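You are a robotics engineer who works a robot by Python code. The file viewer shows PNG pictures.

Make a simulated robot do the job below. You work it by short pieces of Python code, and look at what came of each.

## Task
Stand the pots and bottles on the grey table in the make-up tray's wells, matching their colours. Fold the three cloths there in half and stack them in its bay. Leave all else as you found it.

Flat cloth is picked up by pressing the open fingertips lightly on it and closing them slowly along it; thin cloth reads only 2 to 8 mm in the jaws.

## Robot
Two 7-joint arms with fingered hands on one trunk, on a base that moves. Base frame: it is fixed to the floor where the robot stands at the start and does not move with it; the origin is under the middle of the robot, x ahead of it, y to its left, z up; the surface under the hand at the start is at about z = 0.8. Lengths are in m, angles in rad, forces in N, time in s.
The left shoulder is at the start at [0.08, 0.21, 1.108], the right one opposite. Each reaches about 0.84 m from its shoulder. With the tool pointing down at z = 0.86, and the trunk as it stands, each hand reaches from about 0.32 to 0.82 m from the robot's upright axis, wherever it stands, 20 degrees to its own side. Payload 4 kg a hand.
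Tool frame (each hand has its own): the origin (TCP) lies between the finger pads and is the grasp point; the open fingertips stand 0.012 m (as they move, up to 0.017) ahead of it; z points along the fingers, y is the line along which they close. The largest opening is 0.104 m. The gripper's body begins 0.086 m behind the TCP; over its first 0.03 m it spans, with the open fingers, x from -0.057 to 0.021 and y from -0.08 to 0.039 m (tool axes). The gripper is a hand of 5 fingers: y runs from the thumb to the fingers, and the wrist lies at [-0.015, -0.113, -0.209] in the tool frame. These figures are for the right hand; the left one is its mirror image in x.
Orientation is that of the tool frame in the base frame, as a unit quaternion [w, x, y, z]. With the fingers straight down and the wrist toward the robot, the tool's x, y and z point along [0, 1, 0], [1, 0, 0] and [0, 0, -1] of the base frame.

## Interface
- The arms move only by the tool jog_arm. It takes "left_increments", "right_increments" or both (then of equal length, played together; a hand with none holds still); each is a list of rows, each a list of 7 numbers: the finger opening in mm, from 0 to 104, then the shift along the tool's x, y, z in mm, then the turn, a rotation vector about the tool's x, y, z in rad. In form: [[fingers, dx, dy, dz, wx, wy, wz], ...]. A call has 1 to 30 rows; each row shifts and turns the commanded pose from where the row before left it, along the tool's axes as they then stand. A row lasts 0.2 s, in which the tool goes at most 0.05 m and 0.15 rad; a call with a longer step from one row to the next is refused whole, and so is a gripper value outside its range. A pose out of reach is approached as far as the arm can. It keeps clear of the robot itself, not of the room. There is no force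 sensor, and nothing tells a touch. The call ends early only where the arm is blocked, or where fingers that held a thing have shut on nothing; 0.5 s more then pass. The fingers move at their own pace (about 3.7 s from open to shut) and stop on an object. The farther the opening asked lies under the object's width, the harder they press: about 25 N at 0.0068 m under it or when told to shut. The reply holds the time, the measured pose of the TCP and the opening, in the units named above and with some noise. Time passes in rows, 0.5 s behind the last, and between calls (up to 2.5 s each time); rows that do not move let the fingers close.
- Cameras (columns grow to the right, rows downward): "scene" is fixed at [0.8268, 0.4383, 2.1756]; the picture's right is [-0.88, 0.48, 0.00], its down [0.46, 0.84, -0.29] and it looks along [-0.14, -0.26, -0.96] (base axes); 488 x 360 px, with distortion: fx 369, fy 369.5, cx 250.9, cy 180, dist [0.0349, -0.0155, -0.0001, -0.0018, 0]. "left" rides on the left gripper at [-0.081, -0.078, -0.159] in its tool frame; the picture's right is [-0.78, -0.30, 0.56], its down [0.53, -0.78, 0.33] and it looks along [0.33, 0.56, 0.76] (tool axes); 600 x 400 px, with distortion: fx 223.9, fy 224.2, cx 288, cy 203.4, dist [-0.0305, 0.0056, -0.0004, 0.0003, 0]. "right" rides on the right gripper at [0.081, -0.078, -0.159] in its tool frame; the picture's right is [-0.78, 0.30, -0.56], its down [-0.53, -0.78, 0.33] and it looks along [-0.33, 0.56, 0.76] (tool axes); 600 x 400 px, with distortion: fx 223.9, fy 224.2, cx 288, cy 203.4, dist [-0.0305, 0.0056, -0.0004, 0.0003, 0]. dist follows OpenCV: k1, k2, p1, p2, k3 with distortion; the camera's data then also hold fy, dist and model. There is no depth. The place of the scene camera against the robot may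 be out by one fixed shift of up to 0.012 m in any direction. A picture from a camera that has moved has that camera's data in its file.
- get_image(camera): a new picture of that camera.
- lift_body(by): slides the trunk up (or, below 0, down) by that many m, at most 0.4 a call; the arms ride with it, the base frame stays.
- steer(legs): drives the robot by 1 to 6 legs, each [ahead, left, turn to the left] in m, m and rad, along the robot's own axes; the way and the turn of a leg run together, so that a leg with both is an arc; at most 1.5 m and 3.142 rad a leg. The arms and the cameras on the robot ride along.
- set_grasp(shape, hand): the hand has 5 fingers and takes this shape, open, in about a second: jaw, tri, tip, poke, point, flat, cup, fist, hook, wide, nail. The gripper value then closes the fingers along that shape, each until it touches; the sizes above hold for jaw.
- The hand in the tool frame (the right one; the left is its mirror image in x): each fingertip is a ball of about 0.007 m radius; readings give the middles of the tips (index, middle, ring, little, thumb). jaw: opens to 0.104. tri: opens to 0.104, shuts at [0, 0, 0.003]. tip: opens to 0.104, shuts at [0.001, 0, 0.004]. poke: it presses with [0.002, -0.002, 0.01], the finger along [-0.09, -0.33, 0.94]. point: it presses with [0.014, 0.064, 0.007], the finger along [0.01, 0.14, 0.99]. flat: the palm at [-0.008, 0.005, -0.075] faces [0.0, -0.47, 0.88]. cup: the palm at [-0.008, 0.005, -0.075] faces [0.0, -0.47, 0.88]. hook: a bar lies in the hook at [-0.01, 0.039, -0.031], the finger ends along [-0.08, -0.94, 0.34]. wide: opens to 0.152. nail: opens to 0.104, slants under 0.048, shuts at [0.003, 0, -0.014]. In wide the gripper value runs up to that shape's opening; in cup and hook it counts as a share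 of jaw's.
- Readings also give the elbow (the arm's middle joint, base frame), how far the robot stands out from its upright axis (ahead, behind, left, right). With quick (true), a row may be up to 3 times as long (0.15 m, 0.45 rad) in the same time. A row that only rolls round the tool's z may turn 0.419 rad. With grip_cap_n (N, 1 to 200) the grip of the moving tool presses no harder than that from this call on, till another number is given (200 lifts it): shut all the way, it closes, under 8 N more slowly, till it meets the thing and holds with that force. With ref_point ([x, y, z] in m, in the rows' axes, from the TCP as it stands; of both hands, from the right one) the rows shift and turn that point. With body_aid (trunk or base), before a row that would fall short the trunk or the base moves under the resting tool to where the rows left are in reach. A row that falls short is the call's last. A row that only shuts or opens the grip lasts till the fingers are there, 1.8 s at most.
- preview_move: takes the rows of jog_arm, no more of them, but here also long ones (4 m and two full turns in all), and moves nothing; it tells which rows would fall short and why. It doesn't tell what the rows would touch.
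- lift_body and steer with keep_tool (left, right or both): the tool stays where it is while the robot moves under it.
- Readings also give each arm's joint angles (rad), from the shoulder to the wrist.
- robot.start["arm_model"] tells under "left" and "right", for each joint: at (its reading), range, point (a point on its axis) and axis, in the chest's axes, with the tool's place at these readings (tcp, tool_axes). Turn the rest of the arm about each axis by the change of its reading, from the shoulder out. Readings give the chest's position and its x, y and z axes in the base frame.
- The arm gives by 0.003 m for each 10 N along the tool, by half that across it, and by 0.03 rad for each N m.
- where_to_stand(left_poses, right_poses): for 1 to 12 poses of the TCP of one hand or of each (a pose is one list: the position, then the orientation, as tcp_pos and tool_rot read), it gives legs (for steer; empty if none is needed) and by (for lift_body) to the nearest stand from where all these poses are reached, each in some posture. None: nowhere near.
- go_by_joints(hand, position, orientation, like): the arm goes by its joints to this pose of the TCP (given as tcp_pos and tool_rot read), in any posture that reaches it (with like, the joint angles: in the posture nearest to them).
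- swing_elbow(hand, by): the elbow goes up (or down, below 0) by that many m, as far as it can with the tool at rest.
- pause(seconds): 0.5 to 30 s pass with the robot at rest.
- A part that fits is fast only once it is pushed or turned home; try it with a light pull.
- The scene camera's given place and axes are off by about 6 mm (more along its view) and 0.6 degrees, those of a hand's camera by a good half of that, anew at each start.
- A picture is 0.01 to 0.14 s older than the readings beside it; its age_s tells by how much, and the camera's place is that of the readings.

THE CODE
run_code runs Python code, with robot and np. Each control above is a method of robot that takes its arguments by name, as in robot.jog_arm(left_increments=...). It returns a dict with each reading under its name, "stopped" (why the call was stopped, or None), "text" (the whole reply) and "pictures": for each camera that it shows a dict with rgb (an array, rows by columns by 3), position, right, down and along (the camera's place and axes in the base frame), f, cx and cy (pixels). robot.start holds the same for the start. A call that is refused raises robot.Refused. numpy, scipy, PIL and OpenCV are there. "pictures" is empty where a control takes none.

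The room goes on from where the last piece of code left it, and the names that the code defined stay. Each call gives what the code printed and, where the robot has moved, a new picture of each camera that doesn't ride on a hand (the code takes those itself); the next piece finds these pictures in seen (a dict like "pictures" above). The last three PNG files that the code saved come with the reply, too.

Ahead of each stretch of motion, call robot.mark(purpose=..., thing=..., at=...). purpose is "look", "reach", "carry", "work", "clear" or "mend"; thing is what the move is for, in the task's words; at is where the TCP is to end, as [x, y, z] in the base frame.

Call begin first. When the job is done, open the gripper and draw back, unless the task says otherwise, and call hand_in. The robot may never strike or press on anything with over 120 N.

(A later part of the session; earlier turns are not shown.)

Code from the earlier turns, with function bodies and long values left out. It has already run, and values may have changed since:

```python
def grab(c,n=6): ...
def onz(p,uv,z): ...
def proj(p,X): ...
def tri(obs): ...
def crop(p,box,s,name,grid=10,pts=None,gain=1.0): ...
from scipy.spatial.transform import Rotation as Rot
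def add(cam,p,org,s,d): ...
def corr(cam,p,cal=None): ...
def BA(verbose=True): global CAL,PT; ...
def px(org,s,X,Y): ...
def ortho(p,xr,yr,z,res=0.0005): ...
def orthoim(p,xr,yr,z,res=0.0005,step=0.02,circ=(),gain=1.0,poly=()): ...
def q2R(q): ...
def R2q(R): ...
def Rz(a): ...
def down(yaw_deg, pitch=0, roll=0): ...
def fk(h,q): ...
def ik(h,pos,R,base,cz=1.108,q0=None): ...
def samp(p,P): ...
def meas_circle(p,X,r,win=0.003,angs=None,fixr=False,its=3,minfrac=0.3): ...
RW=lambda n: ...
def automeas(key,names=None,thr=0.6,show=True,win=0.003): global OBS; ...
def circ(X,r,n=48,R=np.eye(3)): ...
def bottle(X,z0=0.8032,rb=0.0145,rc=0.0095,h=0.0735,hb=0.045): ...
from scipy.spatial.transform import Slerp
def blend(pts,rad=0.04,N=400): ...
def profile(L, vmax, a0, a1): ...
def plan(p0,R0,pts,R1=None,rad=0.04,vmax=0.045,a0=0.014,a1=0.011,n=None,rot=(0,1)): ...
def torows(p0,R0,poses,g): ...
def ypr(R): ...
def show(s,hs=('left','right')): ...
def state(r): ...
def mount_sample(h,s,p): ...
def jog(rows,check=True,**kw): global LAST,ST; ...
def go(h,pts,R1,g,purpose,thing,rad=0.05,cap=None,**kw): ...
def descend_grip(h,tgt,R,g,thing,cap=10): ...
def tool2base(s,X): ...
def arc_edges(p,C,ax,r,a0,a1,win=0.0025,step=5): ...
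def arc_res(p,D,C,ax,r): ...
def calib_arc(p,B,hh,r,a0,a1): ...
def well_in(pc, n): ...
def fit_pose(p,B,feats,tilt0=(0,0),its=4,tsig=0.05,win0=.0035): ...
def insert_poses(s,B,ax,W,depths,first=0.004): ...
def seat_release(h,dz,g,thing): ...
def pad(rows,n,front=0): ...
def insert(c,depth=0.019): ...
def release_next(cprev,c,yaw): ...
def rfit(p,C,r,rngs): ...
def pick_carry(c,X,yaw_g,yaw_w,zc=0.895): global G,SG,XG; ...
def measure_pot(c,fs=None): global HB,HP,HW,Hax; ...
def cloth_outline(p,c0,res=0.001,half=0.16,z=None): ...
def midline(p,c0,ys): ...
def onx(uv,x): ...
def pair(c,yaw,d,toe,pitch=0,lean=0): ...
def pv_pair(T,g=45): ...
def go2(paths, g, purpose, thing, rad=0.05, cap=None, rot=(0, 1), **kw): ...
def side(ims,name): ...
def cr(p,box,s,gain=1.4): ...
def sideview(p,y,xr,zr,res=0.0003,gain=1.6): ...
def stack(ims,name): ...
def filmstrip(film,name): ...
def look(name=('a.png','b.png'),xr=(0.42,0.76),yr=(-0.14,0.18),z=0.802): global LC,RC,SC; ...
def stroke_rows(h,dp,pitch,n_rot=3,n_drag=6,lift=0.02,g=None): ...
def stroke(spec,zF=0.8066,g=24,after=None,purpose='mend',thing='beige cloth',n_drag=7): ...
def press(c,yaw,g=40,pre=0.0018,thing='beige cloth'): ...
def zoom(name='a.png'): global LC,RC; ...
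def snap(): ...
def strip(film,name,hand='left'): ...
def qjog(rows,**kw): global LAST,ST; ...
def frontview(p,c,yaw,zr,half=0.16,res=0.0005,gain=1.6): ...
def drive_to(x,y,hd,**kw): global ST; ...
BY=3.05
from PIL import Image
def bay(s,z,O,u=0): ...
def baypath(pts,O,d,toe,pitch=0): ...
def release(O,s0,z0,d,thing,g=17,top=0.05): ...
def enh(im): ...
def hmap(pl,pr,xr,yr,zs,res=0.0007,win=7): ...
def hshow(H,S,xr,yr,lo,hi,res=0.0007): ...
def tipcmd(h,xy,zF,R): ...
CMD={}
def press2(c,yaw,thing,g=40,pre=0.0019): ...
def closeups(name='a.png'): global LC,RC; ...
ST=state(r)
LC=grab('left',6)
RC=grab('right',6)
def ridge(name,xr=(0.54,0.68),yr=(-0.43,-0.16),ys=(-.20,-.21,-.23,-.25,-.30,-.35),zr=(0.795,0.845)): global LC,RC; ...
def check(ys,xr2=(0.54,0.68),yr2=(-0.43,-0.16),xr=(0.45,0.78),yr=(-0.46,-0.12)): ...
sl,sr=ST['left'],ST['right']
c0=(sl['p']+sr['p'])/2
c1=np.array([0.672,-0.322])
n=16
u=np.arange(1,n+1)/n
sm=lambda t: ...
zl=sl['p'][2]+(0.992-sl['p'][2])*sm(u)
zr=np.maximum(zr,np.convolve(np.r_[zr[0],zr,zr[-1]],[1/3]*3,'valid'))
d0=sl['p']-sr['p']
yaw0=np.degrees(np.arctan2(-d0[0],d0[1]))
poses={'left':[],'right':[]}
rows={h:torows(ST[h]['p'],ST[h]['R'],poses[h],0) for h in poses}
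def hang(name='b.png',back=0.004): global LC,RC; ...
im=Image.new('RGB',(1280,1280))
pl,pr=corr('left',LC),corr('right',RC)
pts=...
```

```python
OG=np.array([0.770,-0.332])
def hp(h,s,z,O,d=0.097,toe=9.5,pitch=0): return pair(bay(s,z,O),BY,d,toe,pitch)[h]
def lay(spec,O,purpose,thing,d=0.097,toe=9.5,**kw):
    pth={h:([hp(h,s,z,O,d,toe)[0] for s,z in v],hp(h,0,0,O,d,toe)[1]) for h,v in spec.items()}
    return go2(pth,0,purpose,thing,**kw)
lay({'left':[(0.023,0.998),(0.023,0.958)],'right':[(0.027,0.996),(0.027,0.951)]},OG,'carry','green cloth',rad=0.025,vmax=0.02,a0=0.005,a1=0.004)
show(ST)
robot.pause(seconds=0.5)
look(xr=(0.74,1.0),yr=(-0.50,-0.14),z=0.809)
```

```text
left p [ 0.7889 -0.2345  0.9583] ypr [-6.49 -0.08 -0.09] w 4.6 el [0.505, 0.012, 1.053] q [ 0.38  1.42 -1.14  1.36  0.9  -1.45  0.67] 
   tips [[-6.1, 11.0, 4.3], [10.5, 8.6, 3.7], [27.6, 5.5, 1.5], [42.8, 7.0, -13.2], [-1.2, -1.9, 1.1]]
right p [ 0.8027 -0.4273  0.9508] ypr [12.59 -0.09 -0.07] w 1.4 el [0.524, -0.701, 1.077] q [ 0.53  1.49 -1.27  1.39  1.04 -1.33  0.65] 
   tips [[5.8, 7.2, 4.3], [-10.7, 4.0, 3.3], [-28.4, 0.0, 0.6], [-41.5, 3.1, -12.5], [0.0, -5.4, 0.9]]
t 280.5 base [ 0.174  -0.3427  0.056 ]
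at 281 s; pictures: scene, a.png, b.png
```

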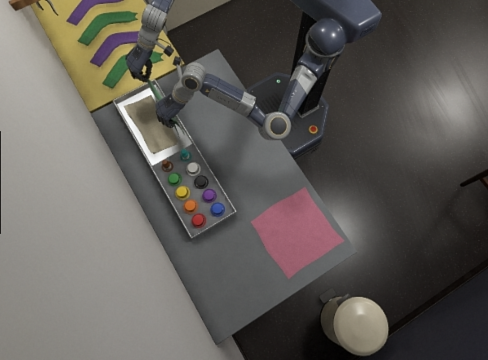

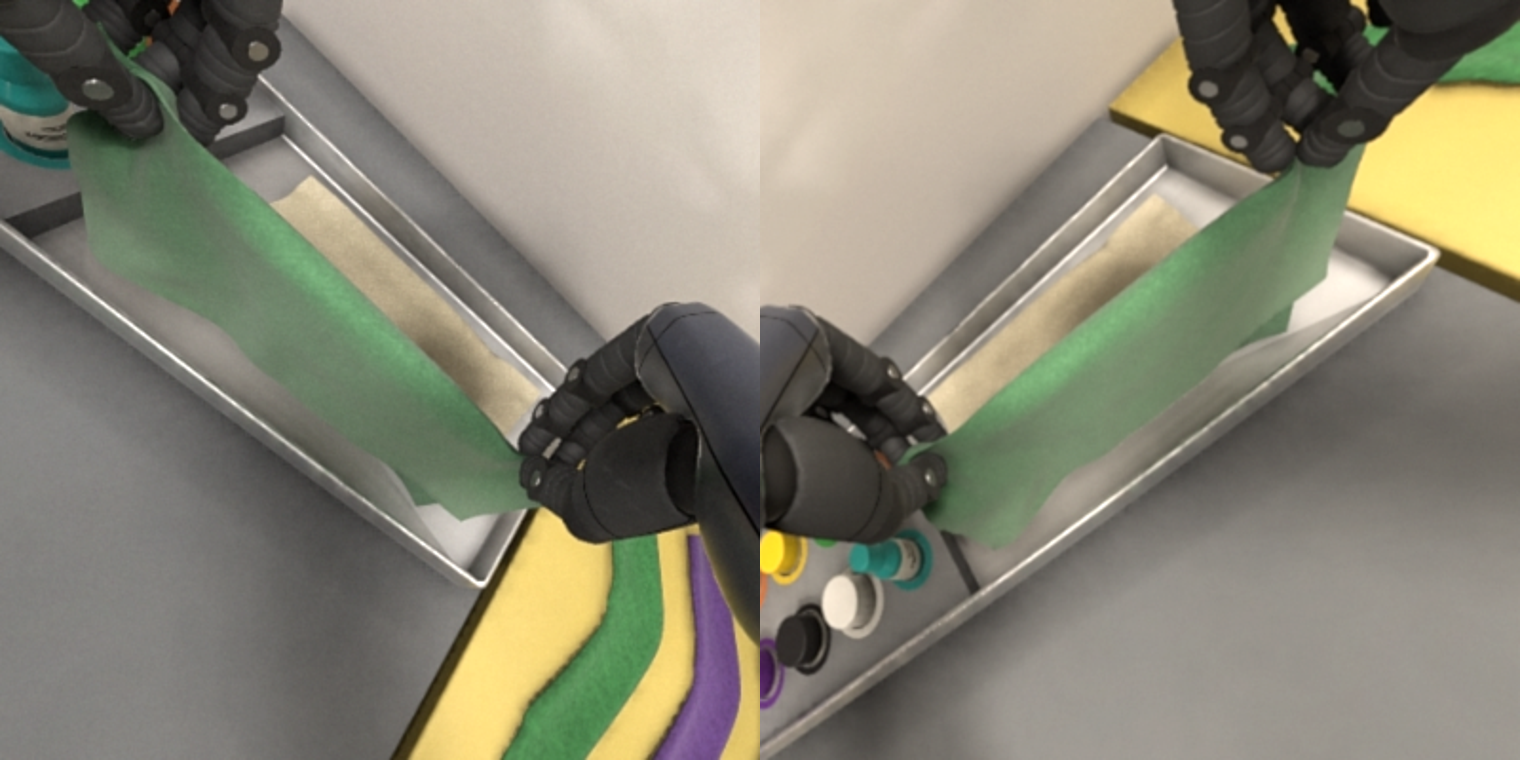

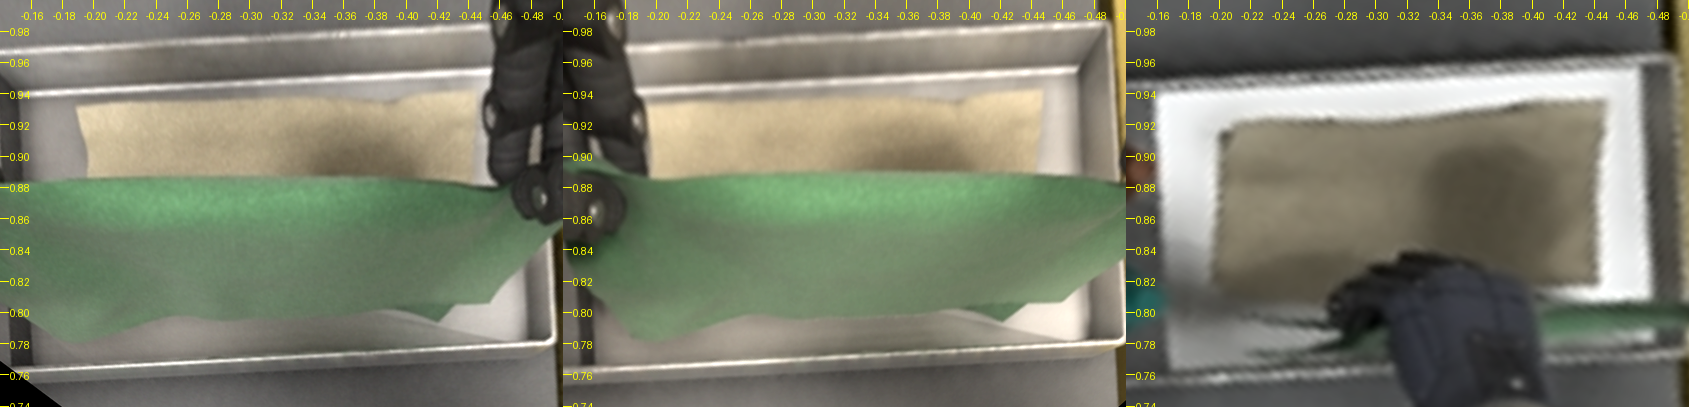

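```python
lay({'left':[(0.024,0.931),(0.052,0.900)],'right':[(0.032,0.921),(0.058,0.893)]},OG,'work','green cloth',rad=0.012,vmax=0.012,a0=0.005,a1=0.005)
show(ST)
look(xr=(0.74,1.0),yr=(-0.50,-0.14),z=0.809)
```

```text
left p [ 0.8165 -0.2327  0.9004] ypr [-6.49 -0.16 -0.01] w 4.6 el [0.503, 0.002, 1.024] q [ 0.35  1.32 -1.18  1.24  0.82 -1.31  0.63] 
   tips [[-6.1, 11.0, 4.3], [10.5, 8.6, 3.7], [27.6, 5.5, 1.5], [42.8, 7.0, -13.2], [-1.2, -1.9, 1.1]]
right p [ 0.8325 -0.426   0.8928] ypr [12.66 -0.09 -0.07] w 1.4 el [0.527, -0.688, 1.051] q [ 0.49  1.4  -1.34  1.26  0.98 -1.19  0.61] 
   tips [[5.8, 7.2, 4.3], [-10.7, 4.0, 3.3], [-28.4, 0.0, 0.6], [-41.5, 3.1, -12.5], [0.0, -5.4, 0.9]]
t 283.1 base [ 0.174  -0.3427  0.056 ]
at 283 s; pictures: scene, a.png, b.png
```

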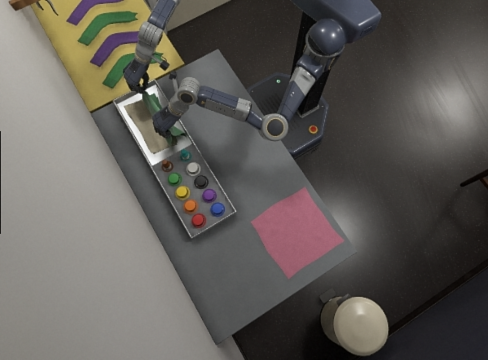

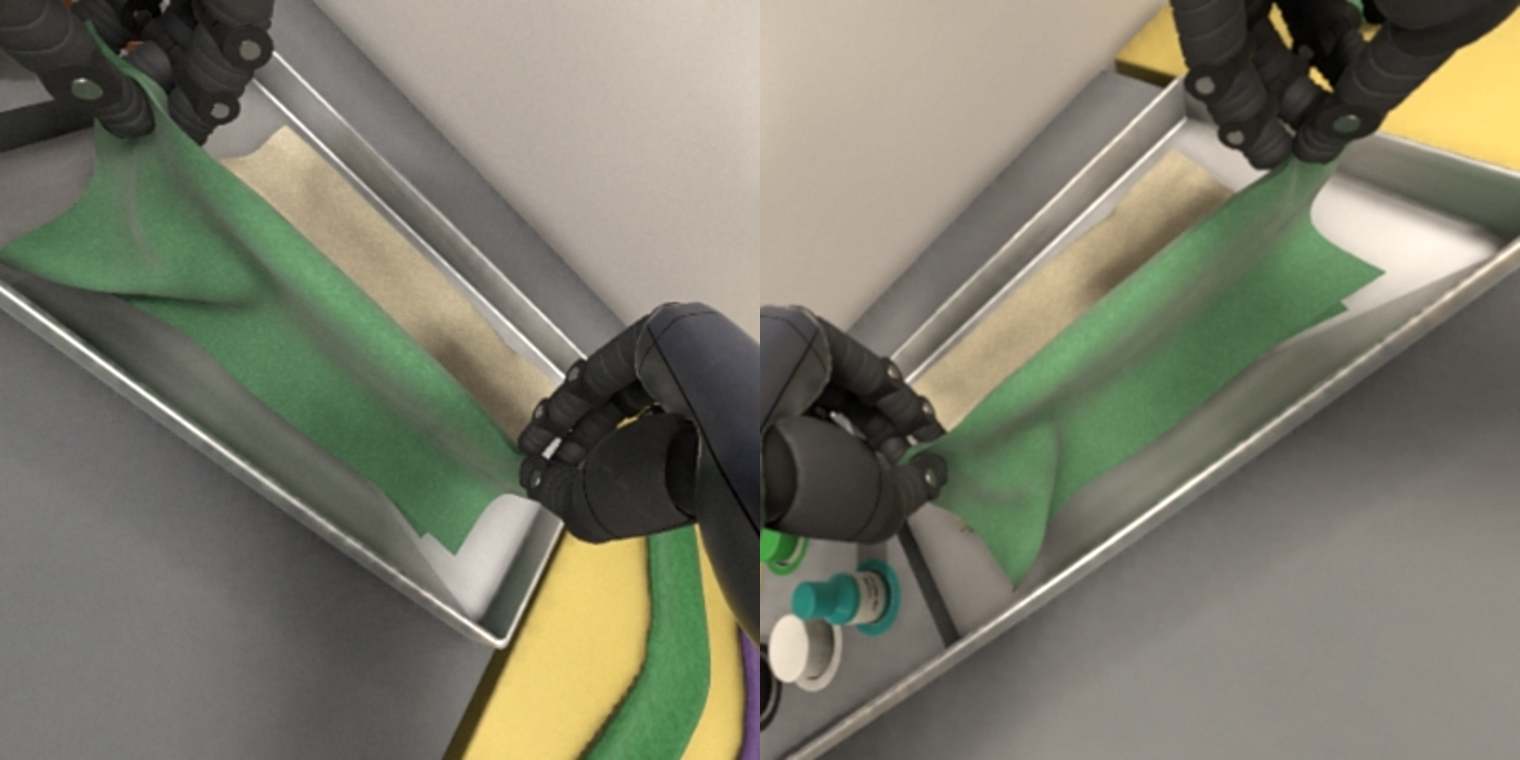

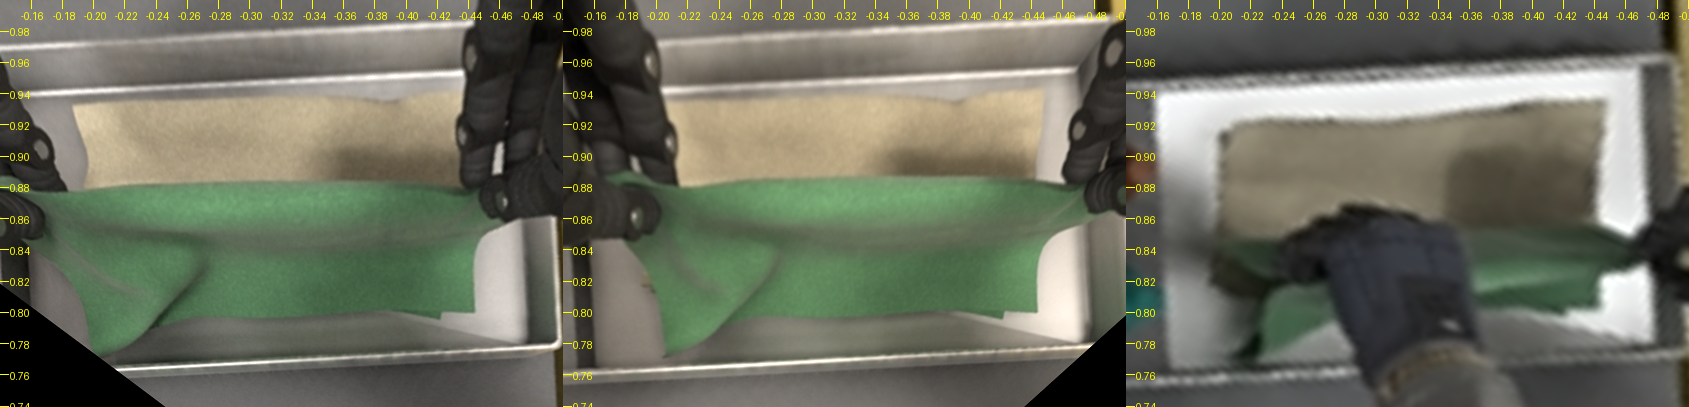

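```python
lay({'left':[(0.058,0.887),(0.094,0.858),(0.128,0.837)],'right':[(0.066,0.884),(0.100,0.856),(0.130,0.837)]},OG,'work','green cloth',rad=0.015,vmax=0.013,a0=0.005,a1=0.004)
show(ST)
look(xr=(0.74,1.0),yr=(-0.50,-0.14),z=0.810)
```

```text
left p [ 0.8935 -0.2279  0.8369] ypr [-6.32  0.31  0.18] w 4.6 el [0.52, -0.047, 1.02] q [ 0.16  1.3  -1.18  0.77  0.84 -1.03  0.43] 
   tips [[-6.1, 11.0, 4.3], [10.5, 8.6, 3.7], [27.6, 5.5, 1.5], [42.8, 7.0, -13.2], [-1.2, -1.9, 1.1]]
right p [ 0.9045 -0.4215  0.8375] ypr [12.18  0.03  0.32] w 1.4 el [0.547, -0.634, 1.038] q [ 0.29  1.35 -1.33  0.81  1.01 -0.98  0.41] 
   tips [[5.8, 7.2, 4.3], [-10.7, 4.0, 3.3], [-28.4, 0.0, 0.6], [-41.5, 3.1, -12.5], [0.0, -5.4, 0.9]]
t 285.6 base [ 0.174  -0.3427  0.056 ]
at 286 s; pictures: scene, a.png, b.png
```

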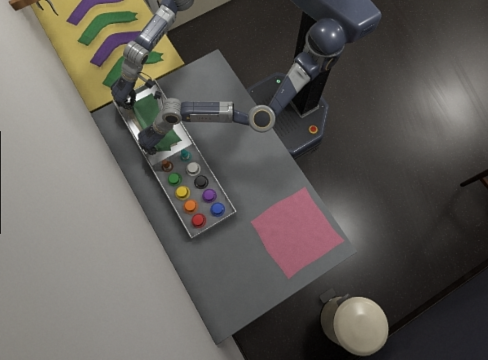

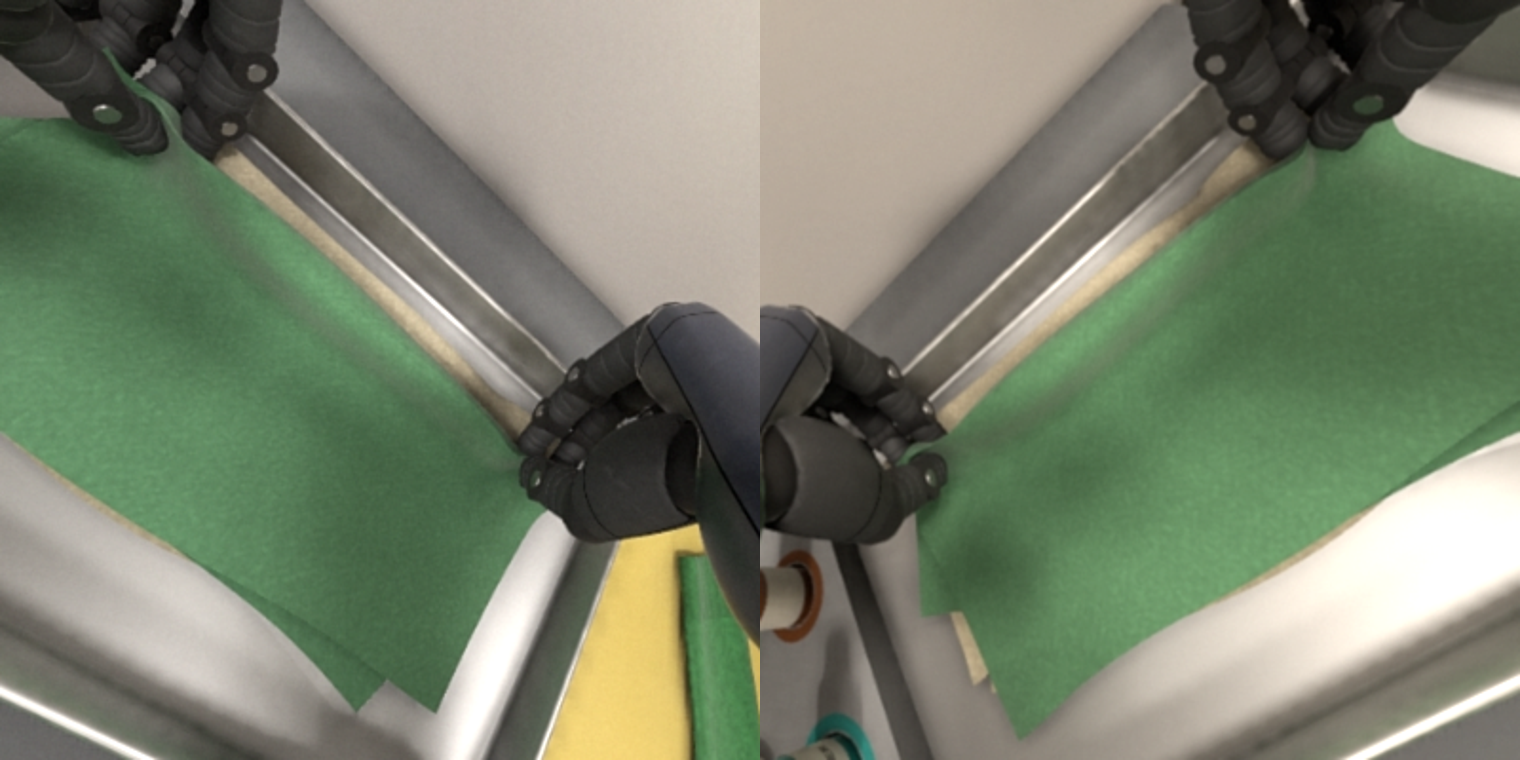

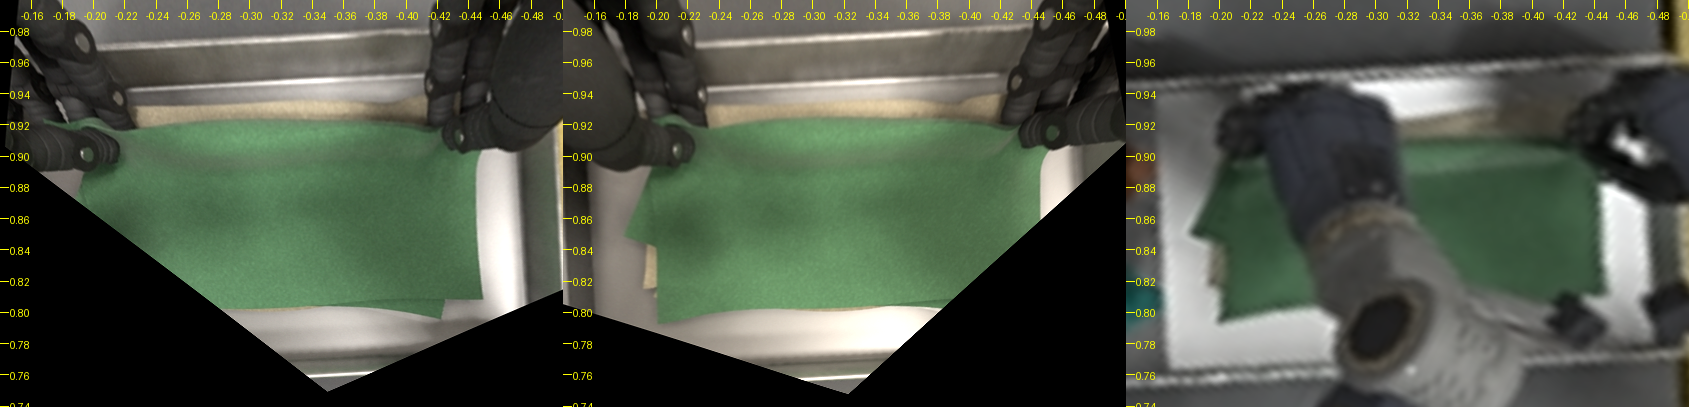

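```python
lay({'left':[(0.090,0.872),(0.045,0.912),(0.017,0.942)],'right':[(0.095,0.874),(0.060,0.918),(0.041,0.953)]},OG,'mend','green cloth',d=0.0958,rad=0.03,vmax=0.02,a0=0.006,a1=0.005)
show(ST)
look(xr=(0.74,1.0),yr=(-0.50,-0.14),z=0.810)
```

```text
left p [ 0.7808 -0.2353  0.9425] ypr [-6.32 -0.16 -0.01] w 4.6 el [0.5, 0.016, 1.042] q [ 0.39  1.38 -1.16  1.4   0.87 -1.44  0.7 ] 
   tips [[-6.1, 11.0, 4.3], [10.5, 8.6, 3.7], [27.6, 5.5, 1.5], [42.8, 7.0, -13.2], [-1.2, -1.9, 1.1]]
right p [ 0.8165 -0.4259  0.9531] ypr [12.59 -0.09 -0.07] w 1.4 el [0.529, -0.693, 1.08] q [ 0.5   1.5  -1.27  1.32  1.05 -1.31  0.62] 
   tips [[5.8, 7.2, 4.3], [-10.7, 4.0, 3.3], [-28.4, 0.0, 0.6], [-41.5, 3.1, -12.5], [0.0, -5.4, 0.9]]
t 288.3 base [ 0.174  -0.3427  0.056 ]
at 289 s; pictures: scene, a.png, b.png
```

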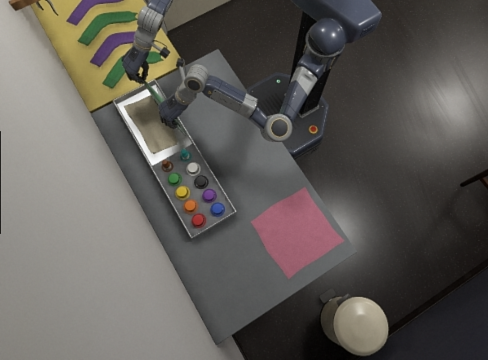

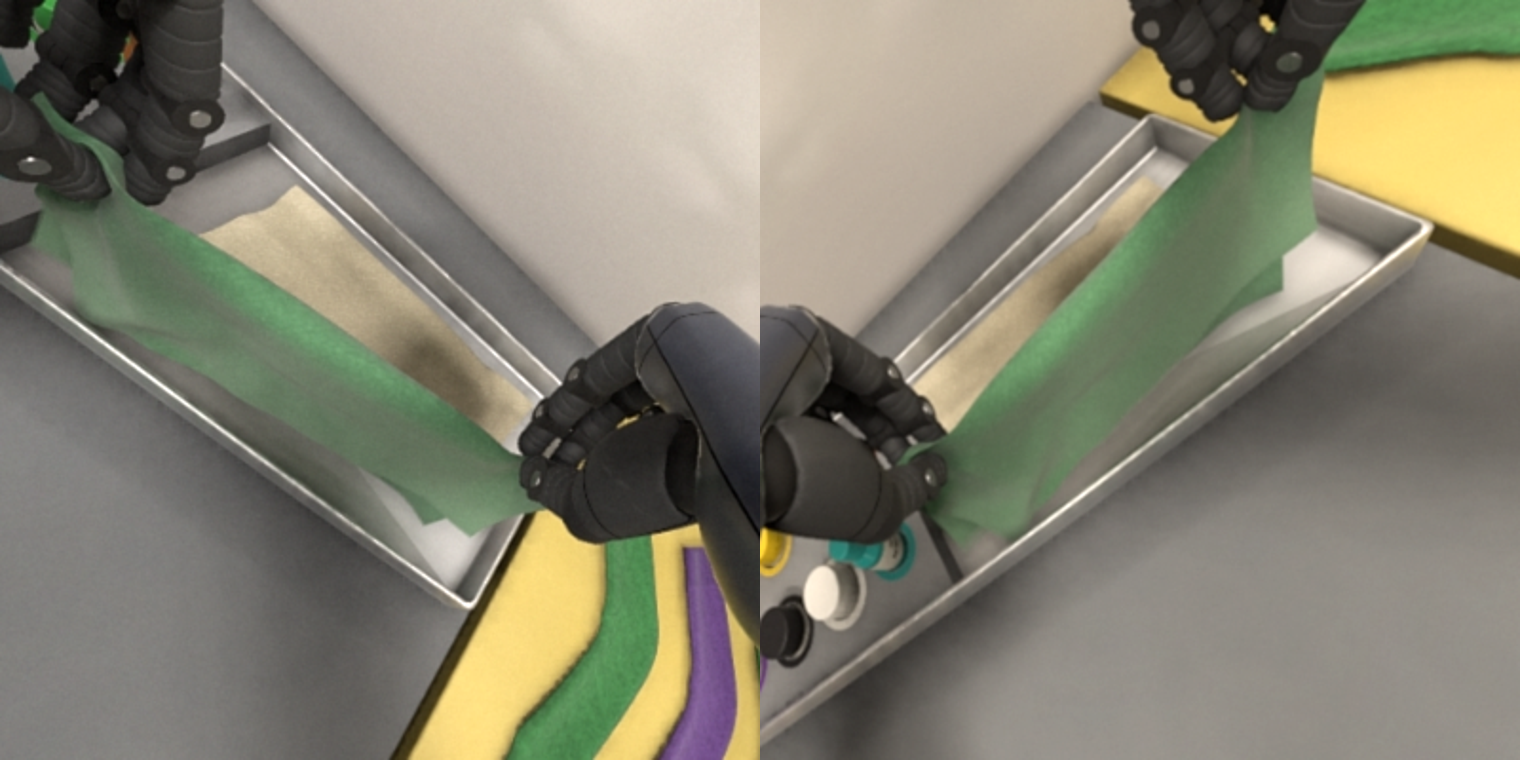

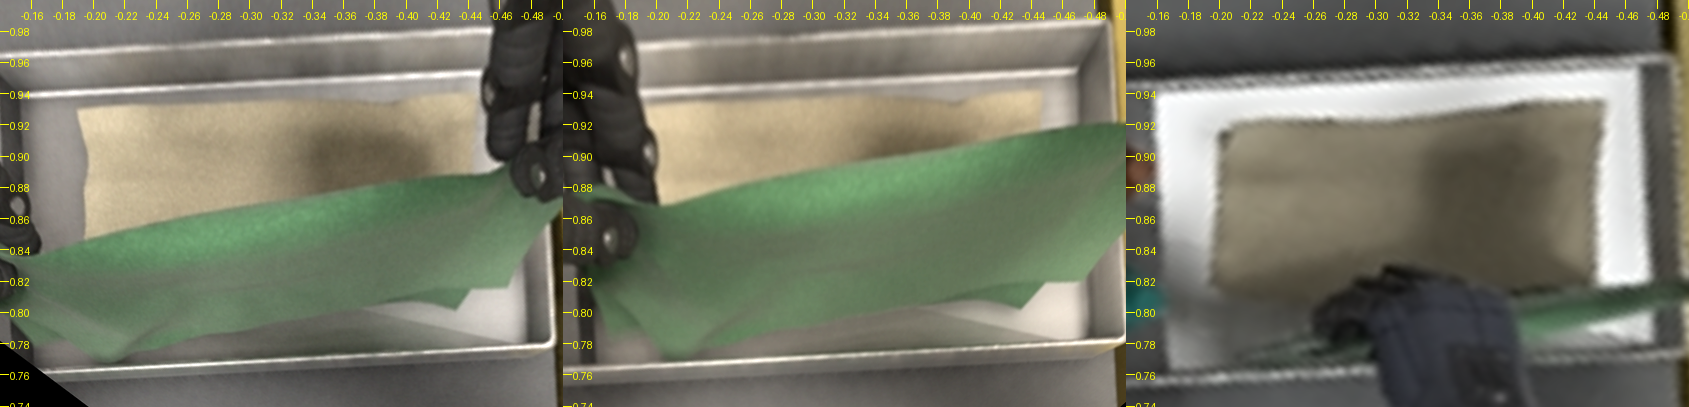

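```python
lay({'left':[(0.018,0.930),(0.034,0.903),(0.067,0.866),(0.102,0.835)],'right':[(0.041,0.942),(0.044,0.919),(0.086,0.872),(0.135,0.837)]},OG,'mend','green cloth',d=0.0958,rad=0.012,vmax=0.013,a0=0.005,a1=0.004)
show(ST)
look(xr=(0.74,1.0),yr=(-0.50,-0.14),z=0.810)
```

```text
left p [ 0.8671 -0.2314  0.8352] ypr [-6.89  0.1  -0.24] w 4.6 el [0.51, -0.027, 1.011] q [ 0.24  1.26 -1.22  0.94  0.81 -1.08  0.51] 
   tips [[-6.1, 11.0, 4.3], [10.5, 8.6, 3.7], [27.6, 5.5, 1.5], [42.8, 7.0, -13.2], [-1.2, -1.9, 1.1]]
right p [ 0.9104 -0.4202  0.8365] ypr [12.66  0.32 -0.04] w 1.4 el [0.548, -0.627, 1.036] q [ 0.27  1.34 -1.31  0.77  1.   -0.97  0.37] 
   tips [[5.8, 7.2, 4.3], [-10.7, 4.0, 3.3], [-28.4, 0.0, 0.6], [-41.5, 3.1, -12.5], [0.0, -5.4, 0.9]]
t 292.8 base [ 0.174  -0.3427  0.056 ]
at 293 s; pictures: scene, a.png, b.png
```

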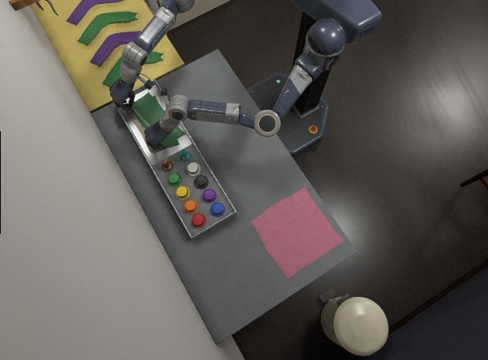

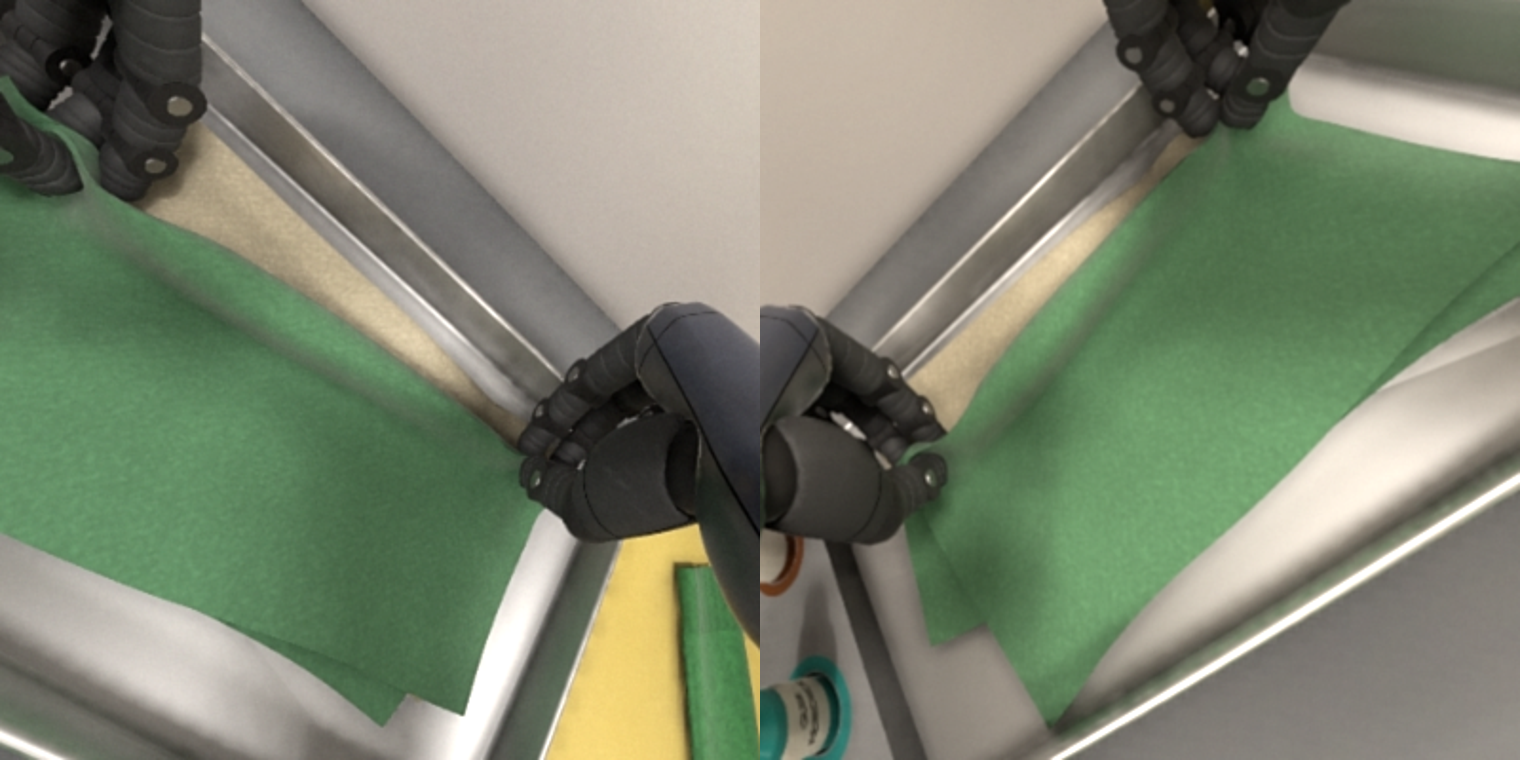

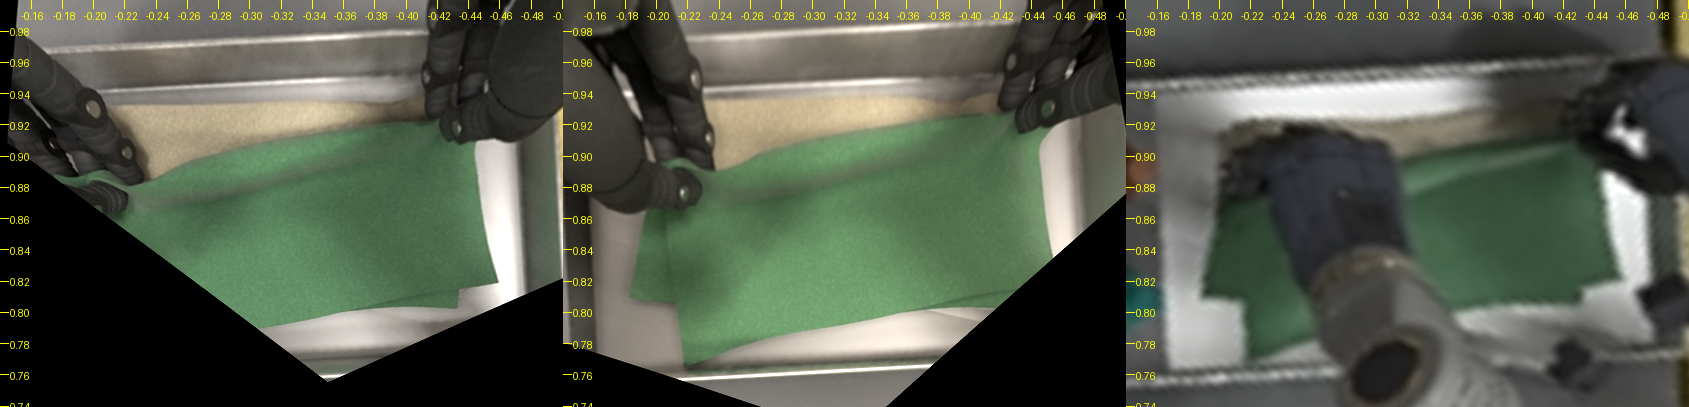

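```python
h='left'; s=ST[h]; p=s['p']; R1=down(-5,-6)
poses=[(p,s['R'])]+[(p+d,s['R']) for d in np.array([[.003,0,0],[.010,.001,.002],[.018,.002,.008],[.022,.002,.020]])]
pl_=plan(poses[-1][0],s['R'],[p+[.018,.001,.042],[0.836,-0.234,0.868],[0.833,-0.234,0.846]],R1,rad=.02,vmax=.02,a0=.012,a1=.006,n=7)
poses+=pl_
robot.mark(purpose='work',thing='green cloth',at=list(map(float,poses[-1][0])))
qjog({h:torows(p,s['R'],poses,[20]*6+[15])}); CMD[h]=poses[-1]
show(ST)
look(xr=(0.74,1.0),yr=(-0.50,-0.14),z=0.810)
pl,pr=corr('left',LC),corr('right',RC)
xr=(0.77,0.95);yr=(-0.47,-0.16)
H,S=hmap(pl,pr,xr,yr,np.arange(0.800,0.860,0.0005),win=5)
hshow(H,S,xr,yr,0.805,0.845).save('c.png')
for y in(-.25,-.27,-.30,-.35):
    j=int((yr[1]-y)/.0007); print(y,' '.join('%.2f:%.1f'%(x,H[int((xr[1]-x)/.0007),j]*1000) for x in np.arange(.80,.935,.01) if S[int((xr[1]-x)/.0007),j]>.35))
```

```text
left p [ 0.8337 -0.2342  0.8458] ypr [-5.1  -5.94  0.3 ] w 14.6 el [0.511, -0.023, 1.019] q [ 0.25  1.29 -1.22  1.02  0.85 -1.24  0.57] 
   tips [[-6.3, 14.1, 3.7], [11.2, 14.4, 4.0], [26.6, 15.4, -0.1], [41.4, 16.9, -12.0], [0.0, -14.5, 3.0]]
right p [ 0.9103 -0.4203  0.8364] ypr [12.66  0.16 -0.02] w 1.4 el [0.549, -0.628, 1.04] q [ 0.27  1.36 -1.34  0.77  1.03 -0.96  0.38] 
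   tips [[5.8, 7.2, 4.3], [-10.7, 4.0, 3.3], [-28.4, 0.0, 0.6], [-41.5, 3.1, -12.5], [0.0, -5.4, 0.9]]
t 296.2 base [ 0.174  -0.3427  0.056 ]
-0.25 0.83:804.5 0.85:812.0 0.86:822.0 0.87:817.0 0.88:840.5 0.89:837.0 0.90:856.5 0.91:827.0 0.92:824.0 0.93:800.5
-0.27 0.84:813.5 0.85:812.0 0.86:810.0 0.87:812.0 0.88:830.0 0.89:836.5 0.90:858.5 0.91:826.5 0.92:824.5 0.93:805.5
-0.3 0.82:813.0 0.83:812.5 0.84:811.5 0.85:811.5 0.86:810.5 0.87:813.0 0.88:813.0 0.89:835.0 0.90:832.0 0.91:825.5 0.92:822.0 0.93:805.5
-0.35 0.80:812.5 0.81:812.0 0.82:813.0 0.83:812.0 0.84:810.5 0.85:811.0 0.86:811.0 0.87:811.0 0.88:812.0 0.89:815.0 0.90:831.5 0.91:828.0 0.92:825.0 0.93:808.5
at 296 s; pictures: scene, a.png, b.png, c.png
```

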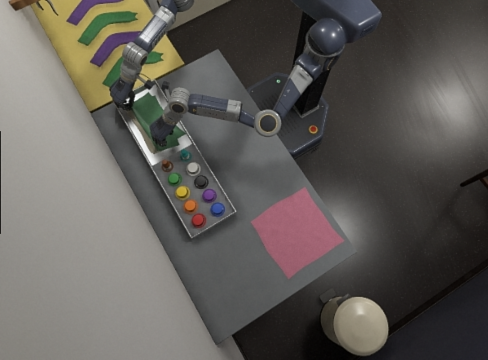

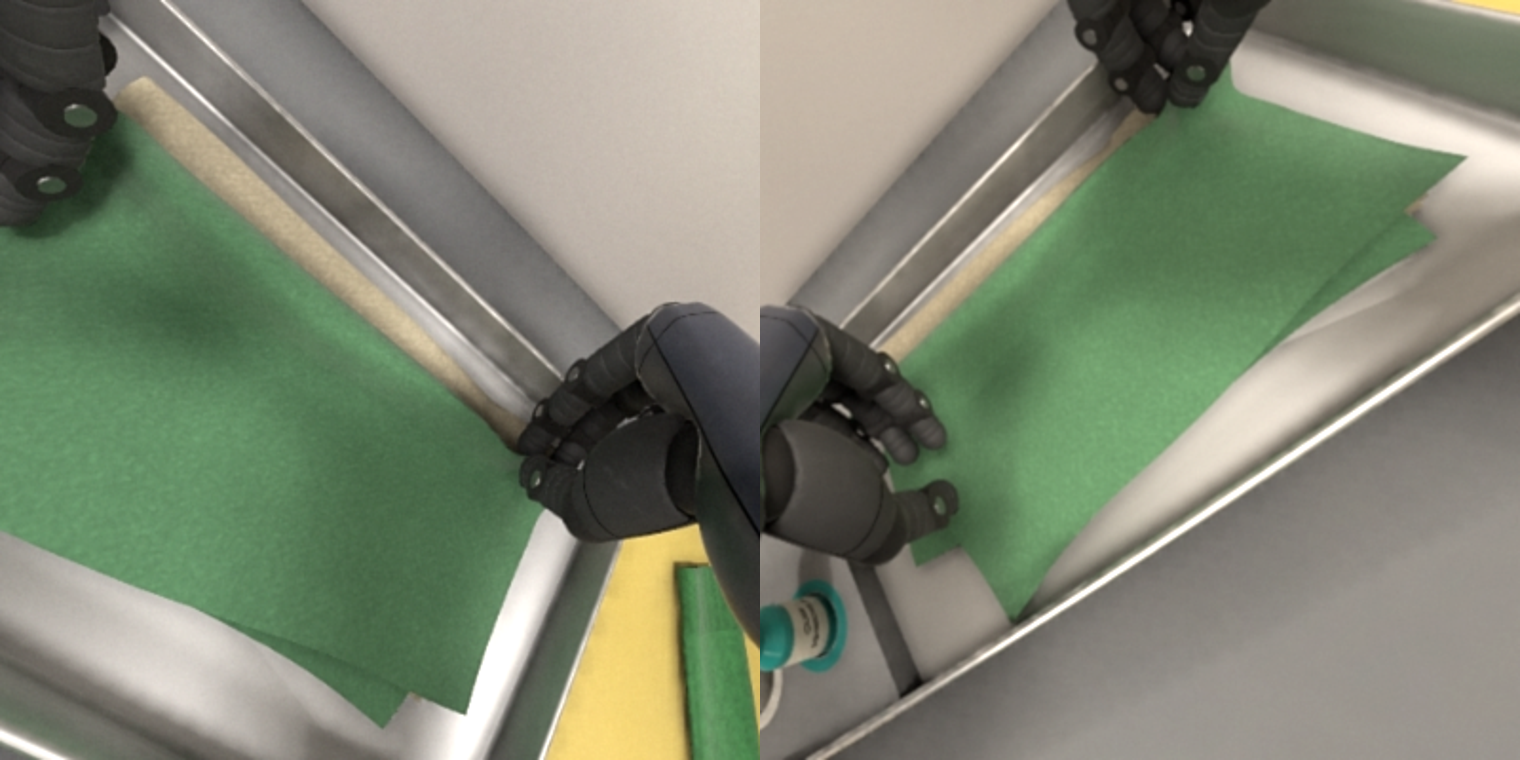

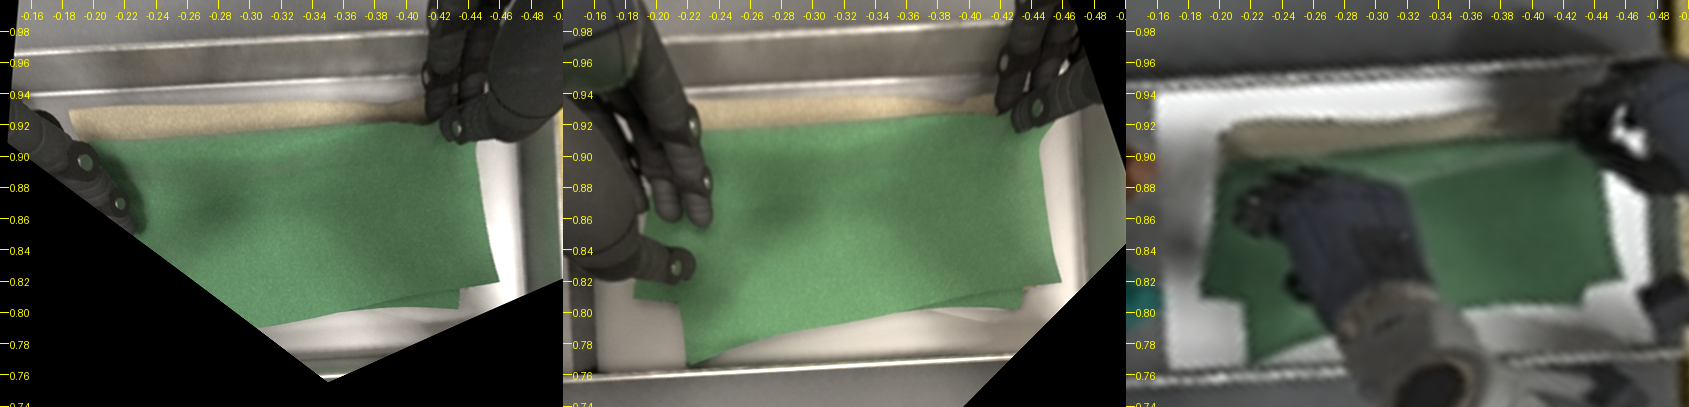

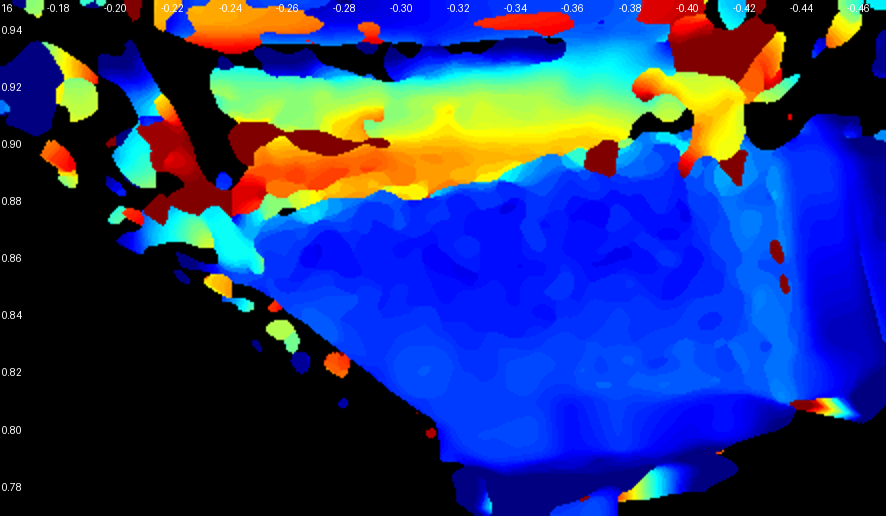

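```python
h='left'; p0,R=CMD[h]
A=tipcmd(h,[0.845,-0.236],0.8183,R); dv=np.array([0.014,0.004,0])
poses=plan(p0,R,[A],R,vmax=.009,a0=.006,a1=.0025,n=5)+[(A+dv*t,R) for t in(.15,.45,.8,1)]
robot.mark(purpose='work',thing='green cloth',at=list(map(float,poses[-1][0])))
qjog({h:torows(p0,R,poses,15)}); CMD[h]=poses[-1]
show(ST); print((ST[h]['p']-CMD[h][0])*1000, ST[h]['p']+ST[h]['R']@ST[h]['tips'][:2].mean(0))
look(xr=(0.74,1.0),yr=(-0.50,-0.14),z=0.810)
```

```text
left p [ 0.8457 -0.2336  0.8236] ypr [-5.1  -5.94  0.3 ] w 14.6 el [0.513, -0.033, 1.012] q [ 0.22  1.26 -1.22  0.93  0.84 -1.18  0.53] 
   tips [[-6.3, 14.1, 3.7], [11.2, 14.4, 4.0], [26.6, 15.4, -0.1], [41.4, 16.9, -12.0], [0.0, -14.5, 3.0]]
right p [ 0.9103 -0.4204  0.8364] ypr [12.66  0.16 -0.02] w 1.4 el [0.549, -0.628, 1.04] q [ 0.27  1.36 -1.34  0.77  1.03 -0.96  0.38] 
   tips [[5.8, 7.2, 4.3], [-10.7, 4.0, 3.3], [-28.4, 0.0, 0.6], [-41.5, 3.1, -12.5], [0.0, -5.4, 0.9]]
t 298.3 base [ 0.174  -0.3427  0.056 ]
[ 0.63063688 -0.3594142  -0.0184399 ] [ 0.85964172 -0.23236339  0.81830975]
at 298 s; pictures: scene, a.png, b.png
```

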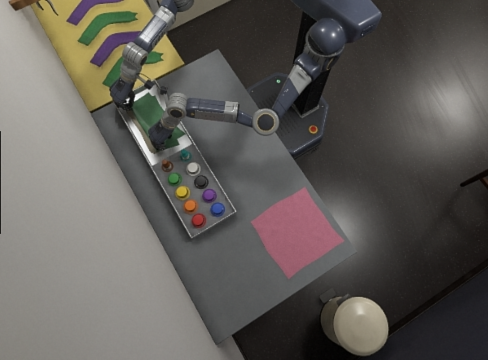

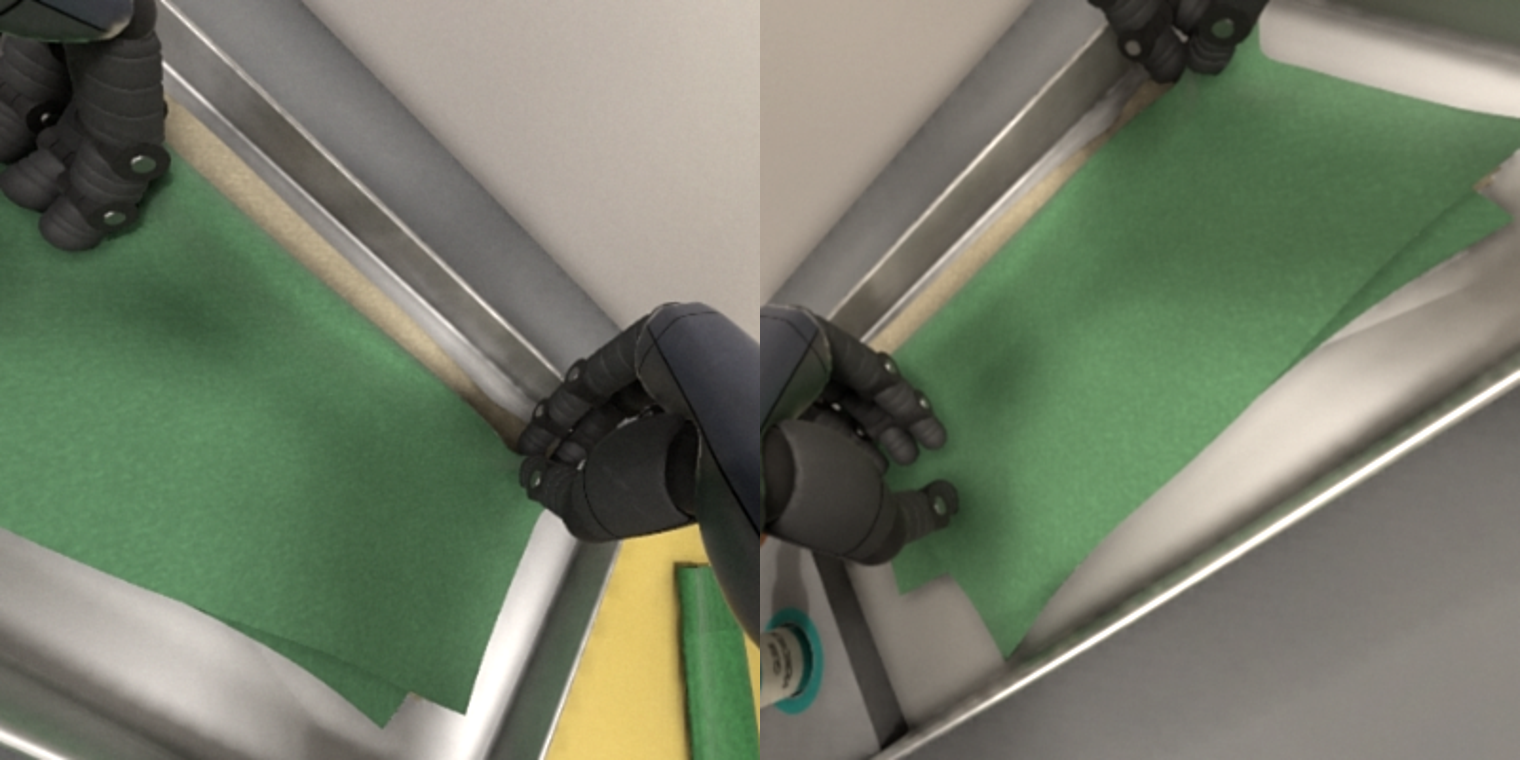

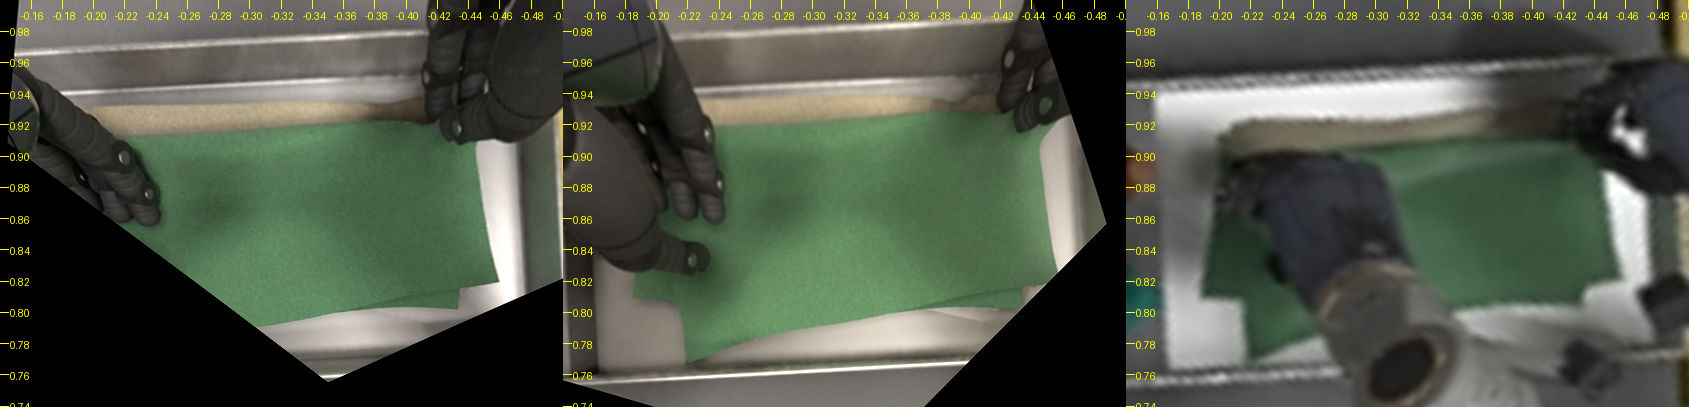

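```python
h='left'; p0,R=CMD[h]
A=tipcmd(h,[0.842,-0.237],0.8167,R); dv=np.array([0.014,0.004,0])
poses=[(p0+[-.005,-.001,.003],R),(A+[.003,0,.004],R),(A+[0,0,.001],R),(A,R)]+[(A+dv*t,R) for t in(.15,.45,.8,1)]
robot.mark(purpose='work',thing='green cloth',at=list(map(float,poses[-1][0])))
qjog({h:torows(p0,R,poses,15)}); CMD[h]=poses[-1]
show(ST); print((ST[h]['p']-CMD[h][0])*1000, ST[h]['p']+ST[h]['R']@ST[h]['tips'][:2].mean(0))
look(xr=(0.74,1.0),yr=(-0.50,-0.14),z=0.810)
```

```text
left p [ 0.8423 -0.2344  0.8225] ypr [-5.1  -5.94  0.3 ] w 15.7 el [0.511, -0.032, 1.008] q [ 0.22  1.25 -1.21  0.95  0.83 -1.19  0.54] 
   tips [[-6.4, 15.0, 4.7], [11.4, 13.3, 3.9], [26.6, 15.4, -0.1], [41.4, 16.9, -12.0], [0.0, -14.5, 3.0]]
right p [ 0.9102 -0.4203  0.8365] ypr [12.66  0.16 -0.02] w 1.4 el [0.549, -0.628, 1.04] q [ 0.27  1.36 -1.34  0.77  1.03 -0.96  0.38] 
   tips [[5.8, 7.2, 4.3], [-10.7, 4.0, 3.3], [-28.4, 0.0, 0.6], [-41.5, 3.1, -12.5], [0.0, -5.4, 0.9]]
t 300.4 base [ 0.174  -0.3427  0.056 ]
[ 0.23063688 -0.1594142   0.4815601 ] [ 0.85610097 -0.23309824  0.81677278]
at 300 s; pictures: scene, a.png, b.png
```

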